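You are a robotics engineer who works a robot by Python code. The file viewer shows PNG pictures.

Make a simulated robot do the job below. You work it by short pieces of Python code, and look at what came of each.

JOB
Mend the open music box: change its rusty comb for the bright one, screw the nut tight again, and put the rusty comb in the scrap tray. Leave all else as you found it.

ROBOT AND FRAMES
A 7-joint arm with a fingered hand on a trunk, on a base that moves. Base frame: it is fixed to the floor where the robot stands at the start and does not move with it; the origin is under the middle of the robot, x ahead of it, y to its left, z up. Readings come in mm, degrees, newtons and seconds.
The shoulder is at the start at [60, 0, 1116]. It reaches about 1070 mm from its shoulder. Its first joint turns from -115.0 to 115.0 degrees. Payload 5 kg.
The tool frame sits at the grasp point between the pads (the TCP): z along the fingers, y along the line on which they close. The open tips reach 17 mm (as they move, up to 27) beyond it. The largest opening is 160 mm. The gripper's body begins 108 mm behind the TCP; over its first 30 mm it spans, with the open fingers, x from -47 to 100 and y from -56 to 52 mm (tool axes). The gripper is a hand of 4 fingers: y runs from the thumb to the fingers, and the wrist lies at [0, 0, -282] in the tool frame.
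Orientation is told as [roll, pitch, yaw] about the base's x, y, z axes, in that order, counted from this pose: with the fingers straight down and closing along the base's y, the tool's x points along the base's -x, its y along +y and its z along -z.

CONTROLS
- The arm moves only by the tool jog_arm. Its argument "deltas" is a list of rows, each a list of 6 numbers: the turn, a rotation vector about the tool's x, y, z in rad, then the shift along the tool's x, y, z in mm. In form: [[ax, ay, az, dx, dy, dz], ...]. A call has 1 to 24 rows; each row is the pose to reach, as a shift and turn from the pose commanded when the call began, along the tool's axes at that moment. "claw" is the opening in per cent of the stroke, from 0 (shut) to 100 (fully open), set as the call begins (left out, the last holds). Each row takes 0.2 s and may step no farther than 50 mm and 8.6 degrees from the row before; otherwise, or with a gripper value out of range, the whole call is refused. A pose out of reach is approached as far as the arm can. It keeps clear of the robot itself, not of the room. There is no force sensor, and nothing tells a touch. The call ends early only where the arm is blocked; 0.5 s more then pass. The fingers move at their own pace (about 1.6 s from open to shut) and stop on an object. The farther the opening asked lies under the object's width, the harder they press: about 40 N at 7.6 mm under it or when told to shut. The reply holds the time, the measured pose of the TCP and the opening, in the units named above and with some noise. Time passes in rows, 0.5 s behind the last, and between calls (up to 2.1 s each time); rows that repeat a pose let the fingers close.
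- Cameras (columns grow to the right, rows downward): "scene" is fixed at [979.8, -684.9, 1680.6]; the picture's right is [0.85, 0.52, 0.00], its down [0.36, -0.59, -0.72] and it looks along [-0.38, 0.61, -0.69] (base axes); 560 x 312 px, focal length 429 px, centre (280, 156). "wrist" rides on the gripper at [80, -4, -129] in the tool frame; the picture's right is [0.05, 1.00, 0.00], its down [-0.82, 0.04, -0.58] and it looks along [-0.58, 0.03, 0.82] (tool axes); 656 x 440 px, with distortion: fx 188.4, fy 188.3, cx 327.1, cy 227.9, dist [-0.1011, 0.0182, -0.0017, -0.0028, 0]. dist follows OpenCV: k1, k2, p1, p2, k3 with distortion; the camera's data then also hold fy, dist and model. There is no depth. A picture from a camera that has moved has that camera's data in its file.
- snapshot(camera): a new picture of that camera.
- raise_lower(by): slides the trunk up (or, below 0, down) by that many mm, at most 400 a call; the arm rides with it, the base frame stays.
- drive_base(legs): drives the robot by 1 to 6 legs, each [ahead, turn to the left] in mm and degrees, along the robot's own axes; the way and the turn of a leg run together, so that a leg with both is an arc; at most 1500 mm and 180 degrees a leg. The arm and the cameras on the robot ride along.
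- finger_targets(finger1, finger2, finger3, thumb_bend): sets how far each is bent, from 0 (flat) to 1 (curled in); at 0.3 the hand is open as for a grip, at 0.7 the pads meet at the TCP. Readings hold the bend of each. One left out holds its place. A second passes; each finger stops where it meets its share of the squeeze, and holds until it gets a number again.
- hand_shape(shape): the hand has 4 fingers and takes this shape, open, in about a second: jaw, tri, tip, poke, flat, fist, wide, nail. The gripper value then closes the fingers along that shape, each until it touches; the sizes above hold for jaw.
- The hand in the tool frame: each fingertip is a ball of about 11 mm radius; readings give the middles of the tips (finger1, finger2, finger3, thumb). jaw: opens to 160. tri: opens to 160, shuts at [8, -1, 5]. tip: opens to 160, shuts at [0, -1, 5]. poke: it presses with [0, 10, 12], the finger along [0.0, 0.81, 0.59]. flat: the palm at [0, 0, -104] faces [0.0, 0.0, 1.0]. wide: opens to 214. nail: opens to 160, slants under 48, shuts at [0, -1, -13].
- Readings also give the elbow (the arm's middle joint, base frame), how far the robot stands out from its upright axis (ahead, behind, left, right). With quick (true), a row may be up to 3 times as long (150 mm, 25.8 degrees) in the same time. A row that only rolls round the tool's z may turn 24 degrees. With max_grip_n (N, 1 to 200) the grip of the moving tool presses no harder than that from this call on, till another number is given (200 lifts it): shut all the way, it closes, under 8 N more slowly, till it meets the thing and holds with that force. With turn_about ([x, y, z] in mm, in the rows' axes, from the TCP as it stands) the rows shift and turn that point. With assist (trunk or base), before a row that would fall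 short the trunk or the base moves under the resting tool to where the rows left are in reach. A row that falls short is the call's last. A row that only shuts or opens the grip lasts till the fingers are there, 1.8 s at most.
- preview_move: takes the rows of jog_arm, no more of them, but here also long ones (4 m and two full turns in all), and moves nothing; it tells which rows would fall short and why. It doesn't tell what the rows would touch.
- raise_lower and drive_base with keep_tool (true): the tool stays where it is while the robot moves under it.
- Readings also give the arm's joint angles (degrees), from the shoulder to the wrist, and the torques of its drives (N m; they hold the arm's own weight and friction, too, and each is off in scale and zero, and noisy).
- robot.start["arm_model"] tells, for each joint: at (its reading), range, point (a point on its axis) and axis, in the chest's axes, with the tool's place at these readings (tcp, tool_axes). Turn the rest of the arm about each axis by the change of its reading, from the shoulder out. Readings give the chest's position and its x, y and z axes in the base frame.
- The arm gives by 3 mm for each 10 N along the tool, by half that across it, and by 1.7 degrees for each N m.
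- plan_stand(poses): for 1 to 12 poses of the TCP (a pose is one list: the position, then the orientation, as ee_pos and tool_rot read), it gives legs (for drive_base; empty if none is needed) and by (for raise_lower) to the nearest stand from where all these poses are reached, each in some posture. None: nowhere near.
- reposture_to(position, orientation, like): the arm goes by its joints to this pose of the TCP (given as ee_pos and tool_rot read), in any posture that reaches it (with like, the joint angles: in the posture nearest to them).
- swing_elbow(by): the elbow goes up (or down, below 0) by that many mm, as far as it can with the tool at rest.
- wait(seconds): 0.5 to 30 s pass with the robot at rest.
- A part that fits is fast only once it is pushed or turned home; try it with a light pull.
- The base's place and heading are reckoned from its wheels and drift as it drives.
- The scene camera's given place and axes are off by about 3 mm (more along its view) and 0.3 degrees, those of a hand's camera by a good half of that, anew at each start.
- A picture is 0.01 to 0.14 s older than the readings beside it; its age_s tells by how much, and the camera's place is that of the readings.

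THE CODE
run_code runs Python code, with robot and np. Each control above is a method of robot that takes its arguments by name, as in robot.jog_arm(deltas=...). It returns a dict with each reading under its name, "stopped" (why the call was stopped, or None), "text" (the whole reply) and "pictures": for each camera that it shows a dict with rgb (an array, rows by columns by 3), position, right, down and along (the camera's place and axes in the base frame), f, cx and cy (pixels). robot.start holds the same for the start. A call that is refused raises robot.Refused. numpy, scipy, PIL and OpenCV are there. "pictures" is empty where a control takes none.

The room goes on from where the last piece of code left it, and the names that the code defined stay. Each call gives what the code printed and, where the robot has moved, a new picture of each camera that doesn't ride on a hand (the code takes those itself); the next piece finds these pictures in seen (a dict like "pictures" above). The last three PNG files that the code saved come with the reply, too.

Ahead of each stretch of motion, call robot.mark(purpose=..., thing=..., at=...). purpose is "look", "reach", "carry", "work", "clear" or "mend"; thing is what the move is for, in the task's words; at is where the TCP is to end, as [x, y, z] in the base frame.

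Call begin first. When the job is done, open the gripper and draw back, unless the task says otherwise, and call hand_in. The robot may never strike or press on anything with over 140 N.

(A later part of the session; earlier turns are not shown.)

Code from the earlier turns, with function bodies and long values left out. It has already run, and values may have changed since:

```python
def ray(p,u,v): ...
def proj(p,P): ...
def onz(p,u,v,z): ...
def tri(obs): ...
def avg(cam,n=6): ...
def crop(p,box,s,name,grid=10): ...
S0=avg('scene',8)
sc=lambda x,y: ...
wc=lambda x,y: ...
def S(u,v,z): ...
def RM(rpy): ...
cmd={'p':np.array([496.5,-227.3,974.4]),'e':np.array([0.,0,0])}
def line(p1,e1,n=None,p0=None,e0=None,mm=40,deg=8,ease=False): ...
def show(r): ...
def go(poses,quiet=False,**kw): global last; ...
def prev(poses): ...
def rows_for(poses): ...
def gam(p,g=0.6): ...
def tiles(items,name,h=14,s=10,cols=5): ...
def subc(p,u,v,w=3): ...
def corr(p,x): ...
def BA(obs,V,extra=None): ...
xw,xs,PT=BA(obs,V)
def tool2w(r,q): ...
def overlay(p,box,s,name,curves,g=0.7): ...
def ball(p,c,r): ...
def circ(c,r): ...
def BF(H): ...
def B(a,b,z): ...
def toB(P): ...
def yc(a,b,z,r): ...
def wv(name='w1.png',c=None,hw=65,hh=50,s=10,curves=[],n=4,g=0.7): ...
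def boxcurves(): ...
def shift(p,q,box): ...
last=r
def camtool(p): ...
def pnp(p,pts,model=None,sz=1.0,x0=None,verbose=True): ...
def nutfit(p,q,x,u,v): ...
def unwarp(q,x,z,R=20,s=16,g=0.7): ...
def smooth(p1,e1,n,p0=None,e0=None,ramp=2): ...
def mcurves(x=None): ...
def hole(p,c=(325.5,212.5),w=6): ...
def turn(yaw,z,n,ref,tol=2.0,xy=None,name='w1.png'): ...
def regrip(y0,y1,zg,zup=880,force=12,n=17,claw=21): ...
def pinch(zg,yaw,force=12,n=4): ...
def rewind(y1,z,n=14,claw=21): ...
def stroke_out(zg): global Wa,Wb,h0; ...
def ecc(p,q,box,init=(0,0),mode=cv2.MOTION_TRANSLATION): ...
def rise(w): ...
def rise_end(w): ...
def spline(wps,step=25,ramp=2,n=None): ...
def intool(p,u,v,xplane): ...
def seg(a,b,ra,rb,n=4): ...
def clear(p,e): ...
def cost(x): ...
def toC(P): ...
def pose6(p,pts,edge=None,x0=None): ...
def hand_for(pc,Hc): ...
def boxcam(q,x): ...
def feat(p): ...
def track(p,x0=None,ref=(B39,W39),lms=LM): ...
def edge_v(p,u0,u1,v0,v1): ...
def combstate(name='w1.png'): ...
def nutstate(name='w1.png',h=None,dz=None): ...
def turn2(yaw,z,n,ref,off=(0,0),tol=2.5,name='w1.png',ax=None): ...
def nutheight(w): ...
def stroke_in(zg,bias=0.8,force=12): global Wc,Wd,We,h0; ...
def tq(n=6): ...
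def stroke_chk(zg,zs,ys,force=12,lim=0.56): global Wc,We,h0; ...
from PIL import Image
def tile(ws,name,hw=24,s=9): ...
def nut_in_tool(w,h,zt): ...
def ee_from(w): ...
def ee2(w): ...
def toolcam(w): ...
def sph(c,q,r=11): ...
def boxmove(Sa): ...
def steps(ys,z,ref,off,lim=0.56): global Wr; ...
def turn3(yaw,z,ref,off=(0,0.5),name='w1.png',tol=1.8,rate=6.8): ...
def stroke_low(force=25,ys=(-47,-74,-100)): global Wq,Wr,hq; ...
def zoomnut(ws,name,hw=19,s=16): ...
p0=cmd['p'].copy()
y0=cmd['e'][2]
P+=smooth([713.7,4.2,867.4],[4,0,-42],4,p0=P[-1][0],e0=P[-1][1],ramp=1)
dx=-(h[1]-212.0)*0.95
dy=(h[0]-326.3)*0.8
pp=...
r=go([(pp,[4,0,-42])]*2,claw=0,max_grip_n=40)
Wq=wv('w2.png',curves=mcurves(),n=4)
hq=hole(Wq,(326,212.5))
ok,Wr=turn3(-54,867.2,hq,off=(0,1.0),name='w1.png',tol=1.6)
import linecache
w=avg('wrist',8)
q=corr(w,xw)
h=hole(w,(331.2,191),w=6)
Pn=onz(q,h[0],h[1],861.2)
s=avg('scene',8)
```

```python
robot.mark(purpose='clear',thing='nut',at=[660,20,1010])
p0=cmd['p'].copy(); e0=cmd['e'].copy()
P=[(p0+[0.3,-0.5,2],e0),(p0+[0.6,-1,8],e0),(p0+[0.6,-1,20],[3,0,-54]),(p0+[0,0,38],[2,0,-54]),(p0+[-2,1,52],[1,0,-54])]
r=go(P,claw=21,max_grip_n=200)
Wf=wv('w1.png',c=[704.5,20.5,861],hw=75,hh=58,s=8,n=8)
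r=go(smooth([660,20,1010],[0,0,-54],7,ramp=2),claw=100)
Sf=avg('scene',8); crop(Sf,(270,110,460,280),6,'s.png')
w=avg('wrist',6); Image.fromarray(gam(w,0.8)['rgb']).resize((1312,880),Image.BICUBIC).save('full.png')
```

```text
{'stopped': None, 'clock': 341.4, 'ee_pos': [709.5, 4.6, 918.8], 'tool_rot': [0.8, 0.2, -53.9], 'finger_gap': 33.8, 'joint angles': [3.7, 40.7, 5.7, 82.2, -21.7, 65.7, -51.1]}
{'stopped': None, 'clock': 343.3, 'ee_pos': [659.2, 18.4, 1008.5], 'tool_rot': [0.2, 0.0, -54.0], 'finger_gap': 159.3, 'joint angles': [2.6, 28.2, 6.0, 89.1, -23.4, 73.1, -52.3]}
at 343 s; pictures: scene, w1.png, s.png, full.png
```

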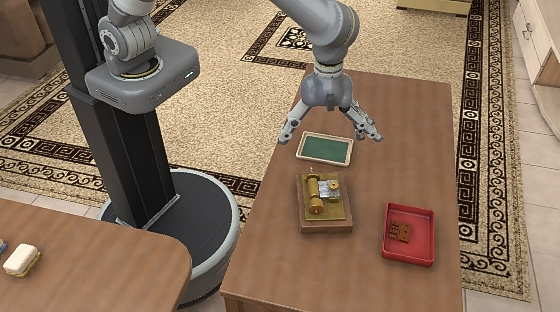

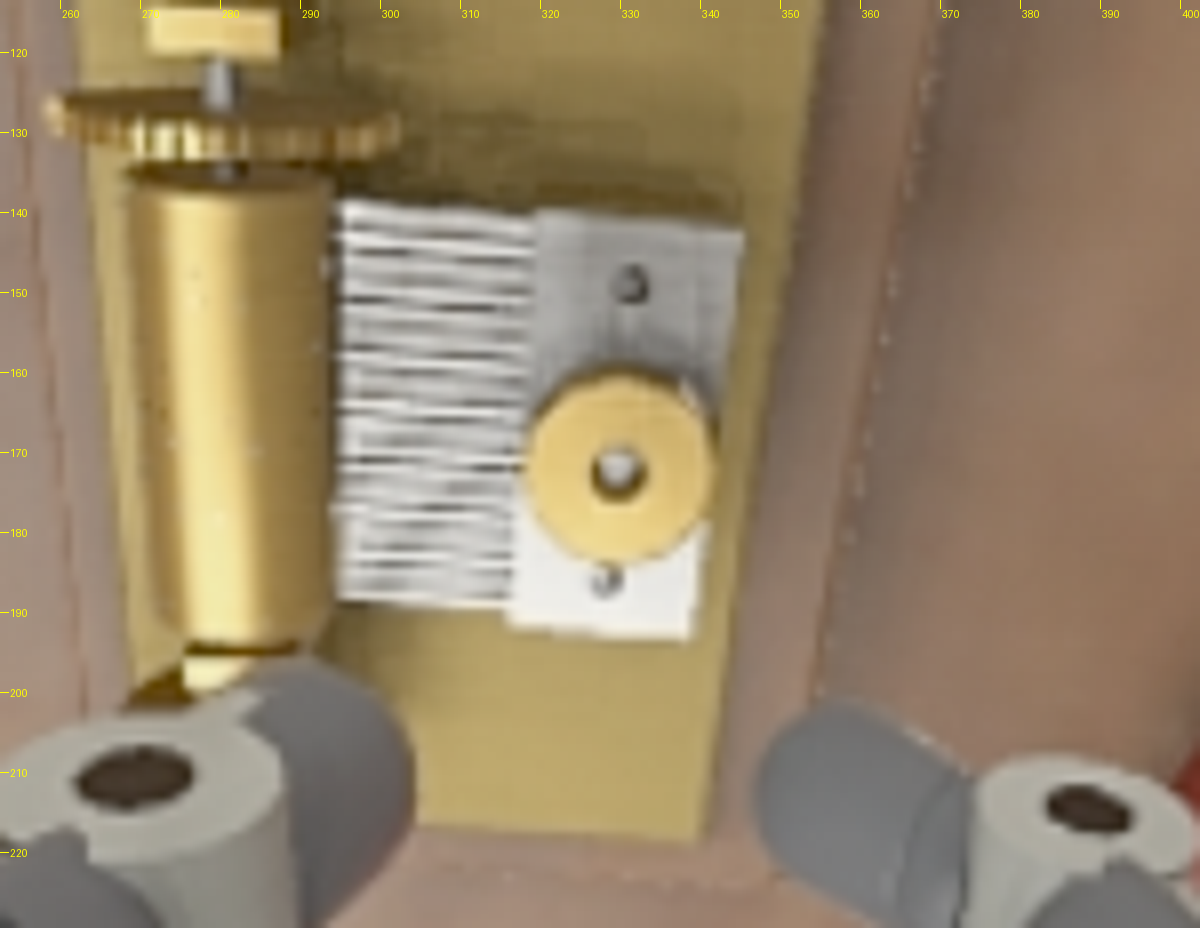

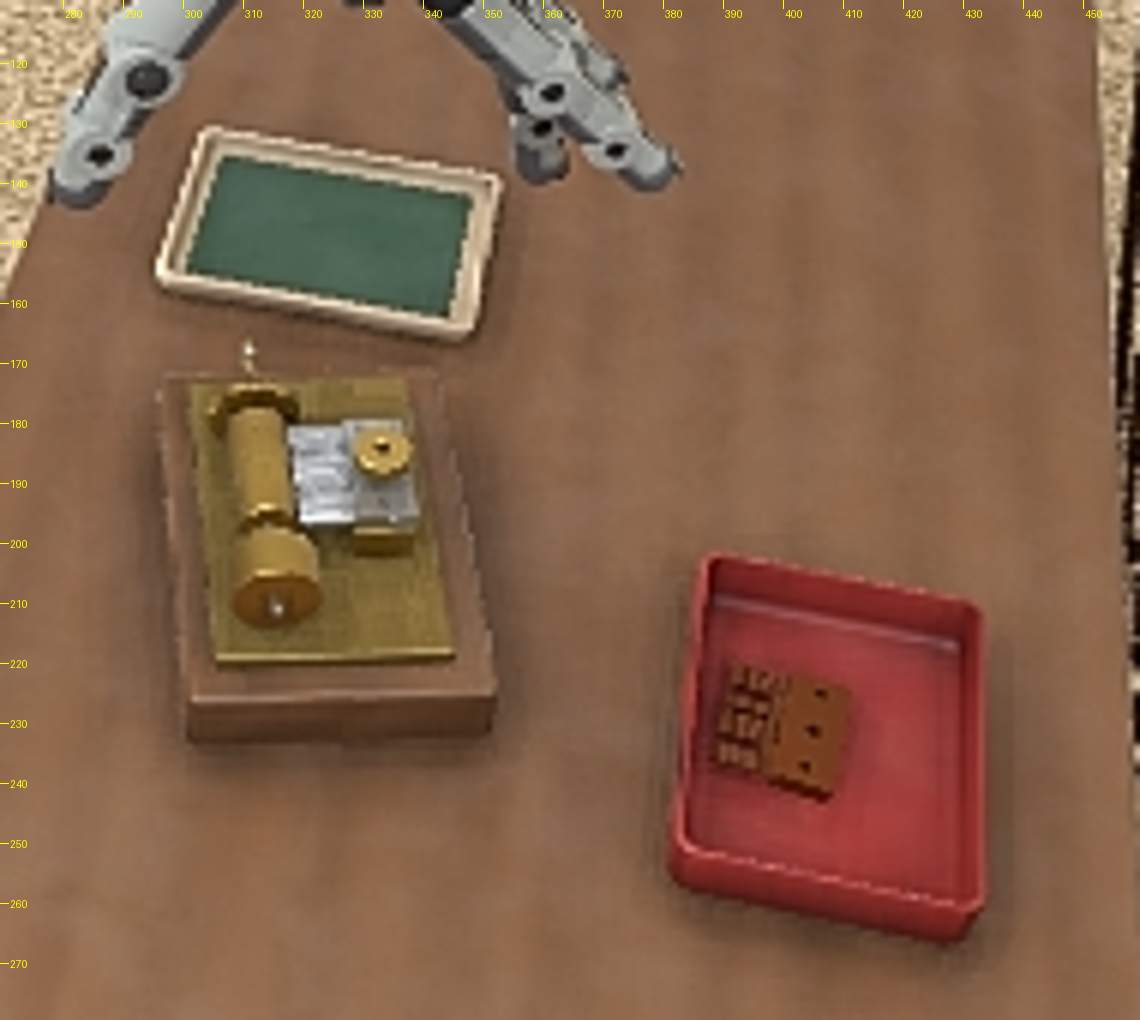

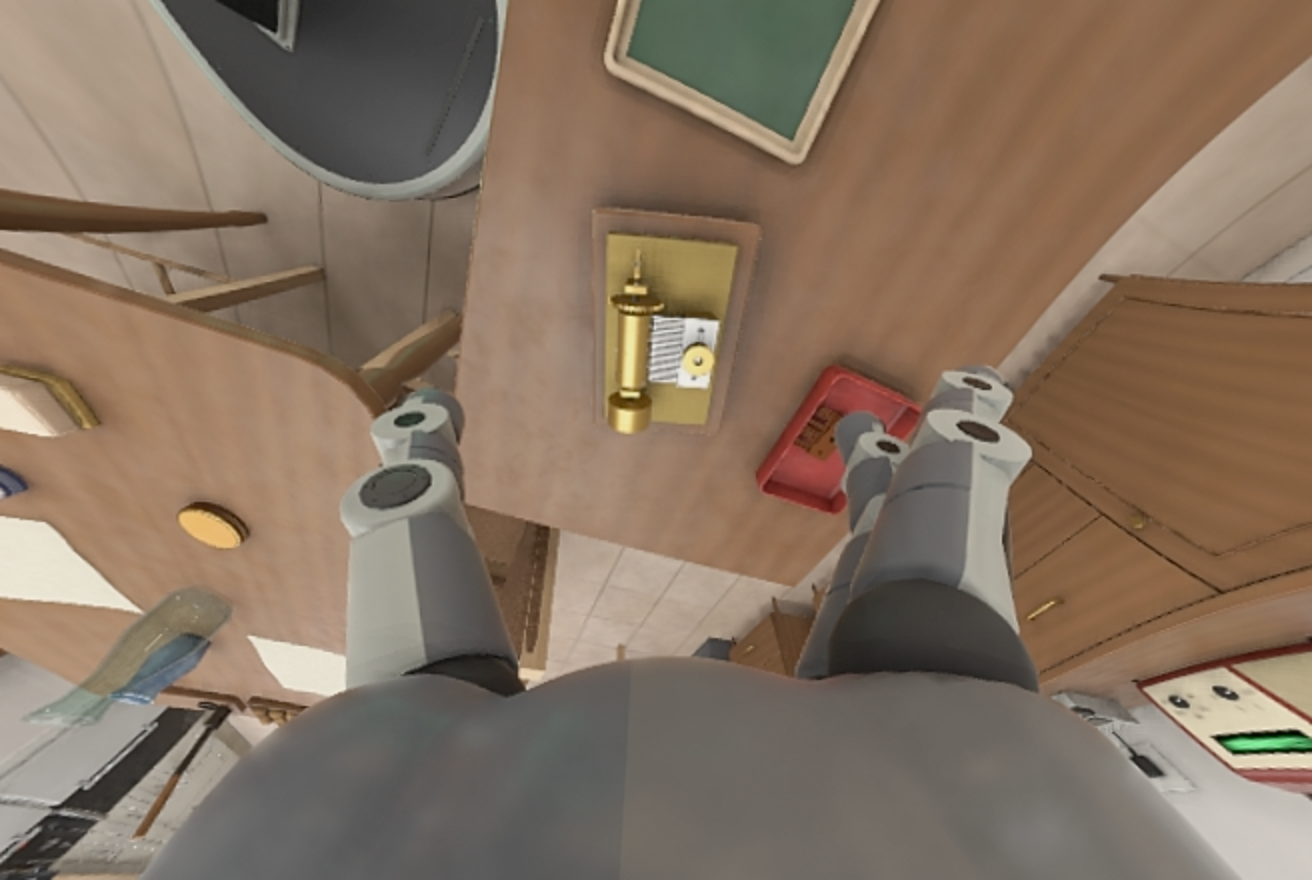

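```python
a=np.array(crop(S0,(280,120,450,275),4,'a.jpg')); b=np.array(crop(Sf,(280,120,450,275),4,'b.jpg'))
Image.fromarray(np.hstack([a,b])).save('cmp.png')
for nm,bx in (('parts tray L',(292,128,310,160)),('parts tray R',(340,145,356,168)),('scrap tray',(415,205,438,268)),('soap',(2,240,44,280))):
    try: print(nm,ecc(S0,Sf,bx))
    except Exception as e: print(nm,'fail')
c=[onz(Sf,u,v,820.8) for u,v in ((305.3,218.8),(344.8,218.3),(337.0,172.2),(301.2,173.0))]
c=np.array(c); print(c,c.mean(0)); d=(c[2]-c[1]+c[3]-c[0]); print(np.degrees(np.arctan2(d[1],d[0]))-90)
crop(S0,(285,160,365,240),12,'s0.png')
```

```text
parts tray L (0.978, array([-0.07,  0.21]))
parts tray R (0.992, array([-0.06,  0.47]))
scrap tray (0.987, array([-0.02, -0.02]))
soap (1.0, array([ 0.05, -0.02]))
[[684.52 -84.3  820.8 ]
 [768.3  -30.85 820.8 ]
 [680.39 103.89 820.8 ]
 [597.05  48.93 820.8 ]] [682.57   9.42 820.8 ]
33.20553682507051
at 343 s; pictures: cmp.png, s0.png
```

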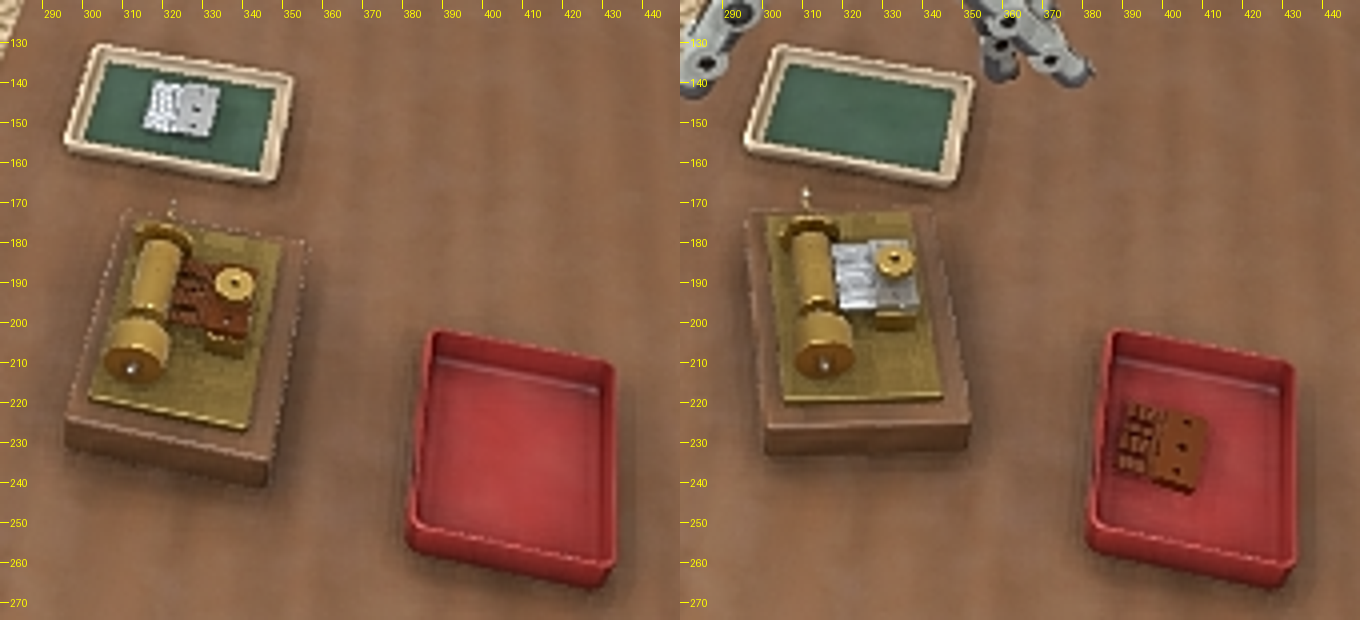

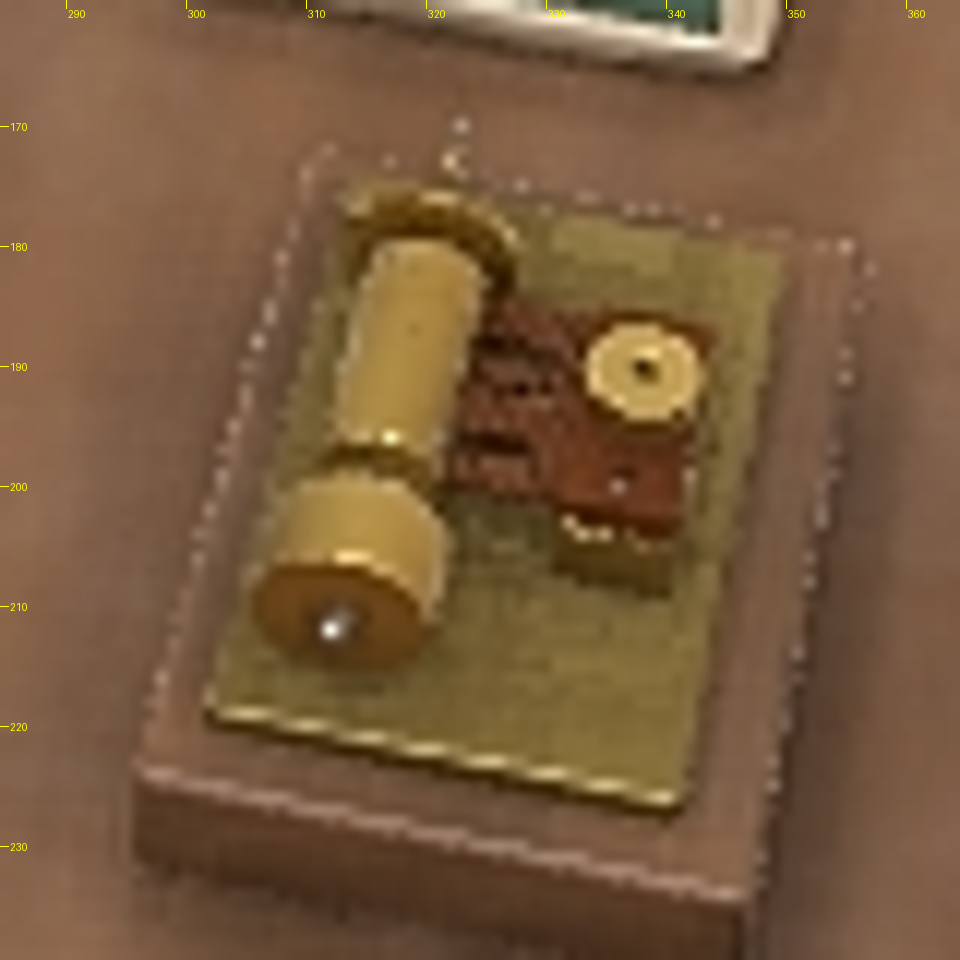

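```python
c0=np.array([onz(S0,u,v,820.8) for u,v in ((301.6,218.3),(341.3,226.2),(350.0,180.2),(313.8,174.0))])
d0=(c0[2]-c0[1]+c0[3]-c0[0]); print(c0.mean(0),np.degrees(np.arctan2(d0[1],d0[0]))-90,'shift',np.linalg.norm(c.mean(0)-c0.mean(0)))
```

```text
[700.03   3.41 820.8 ] 17.253047348625827 shift 18.46564395397292
at 343 s; pictures: none, as the robot has not moved
```

Request:
hand_in()

```text
Handed in.
```

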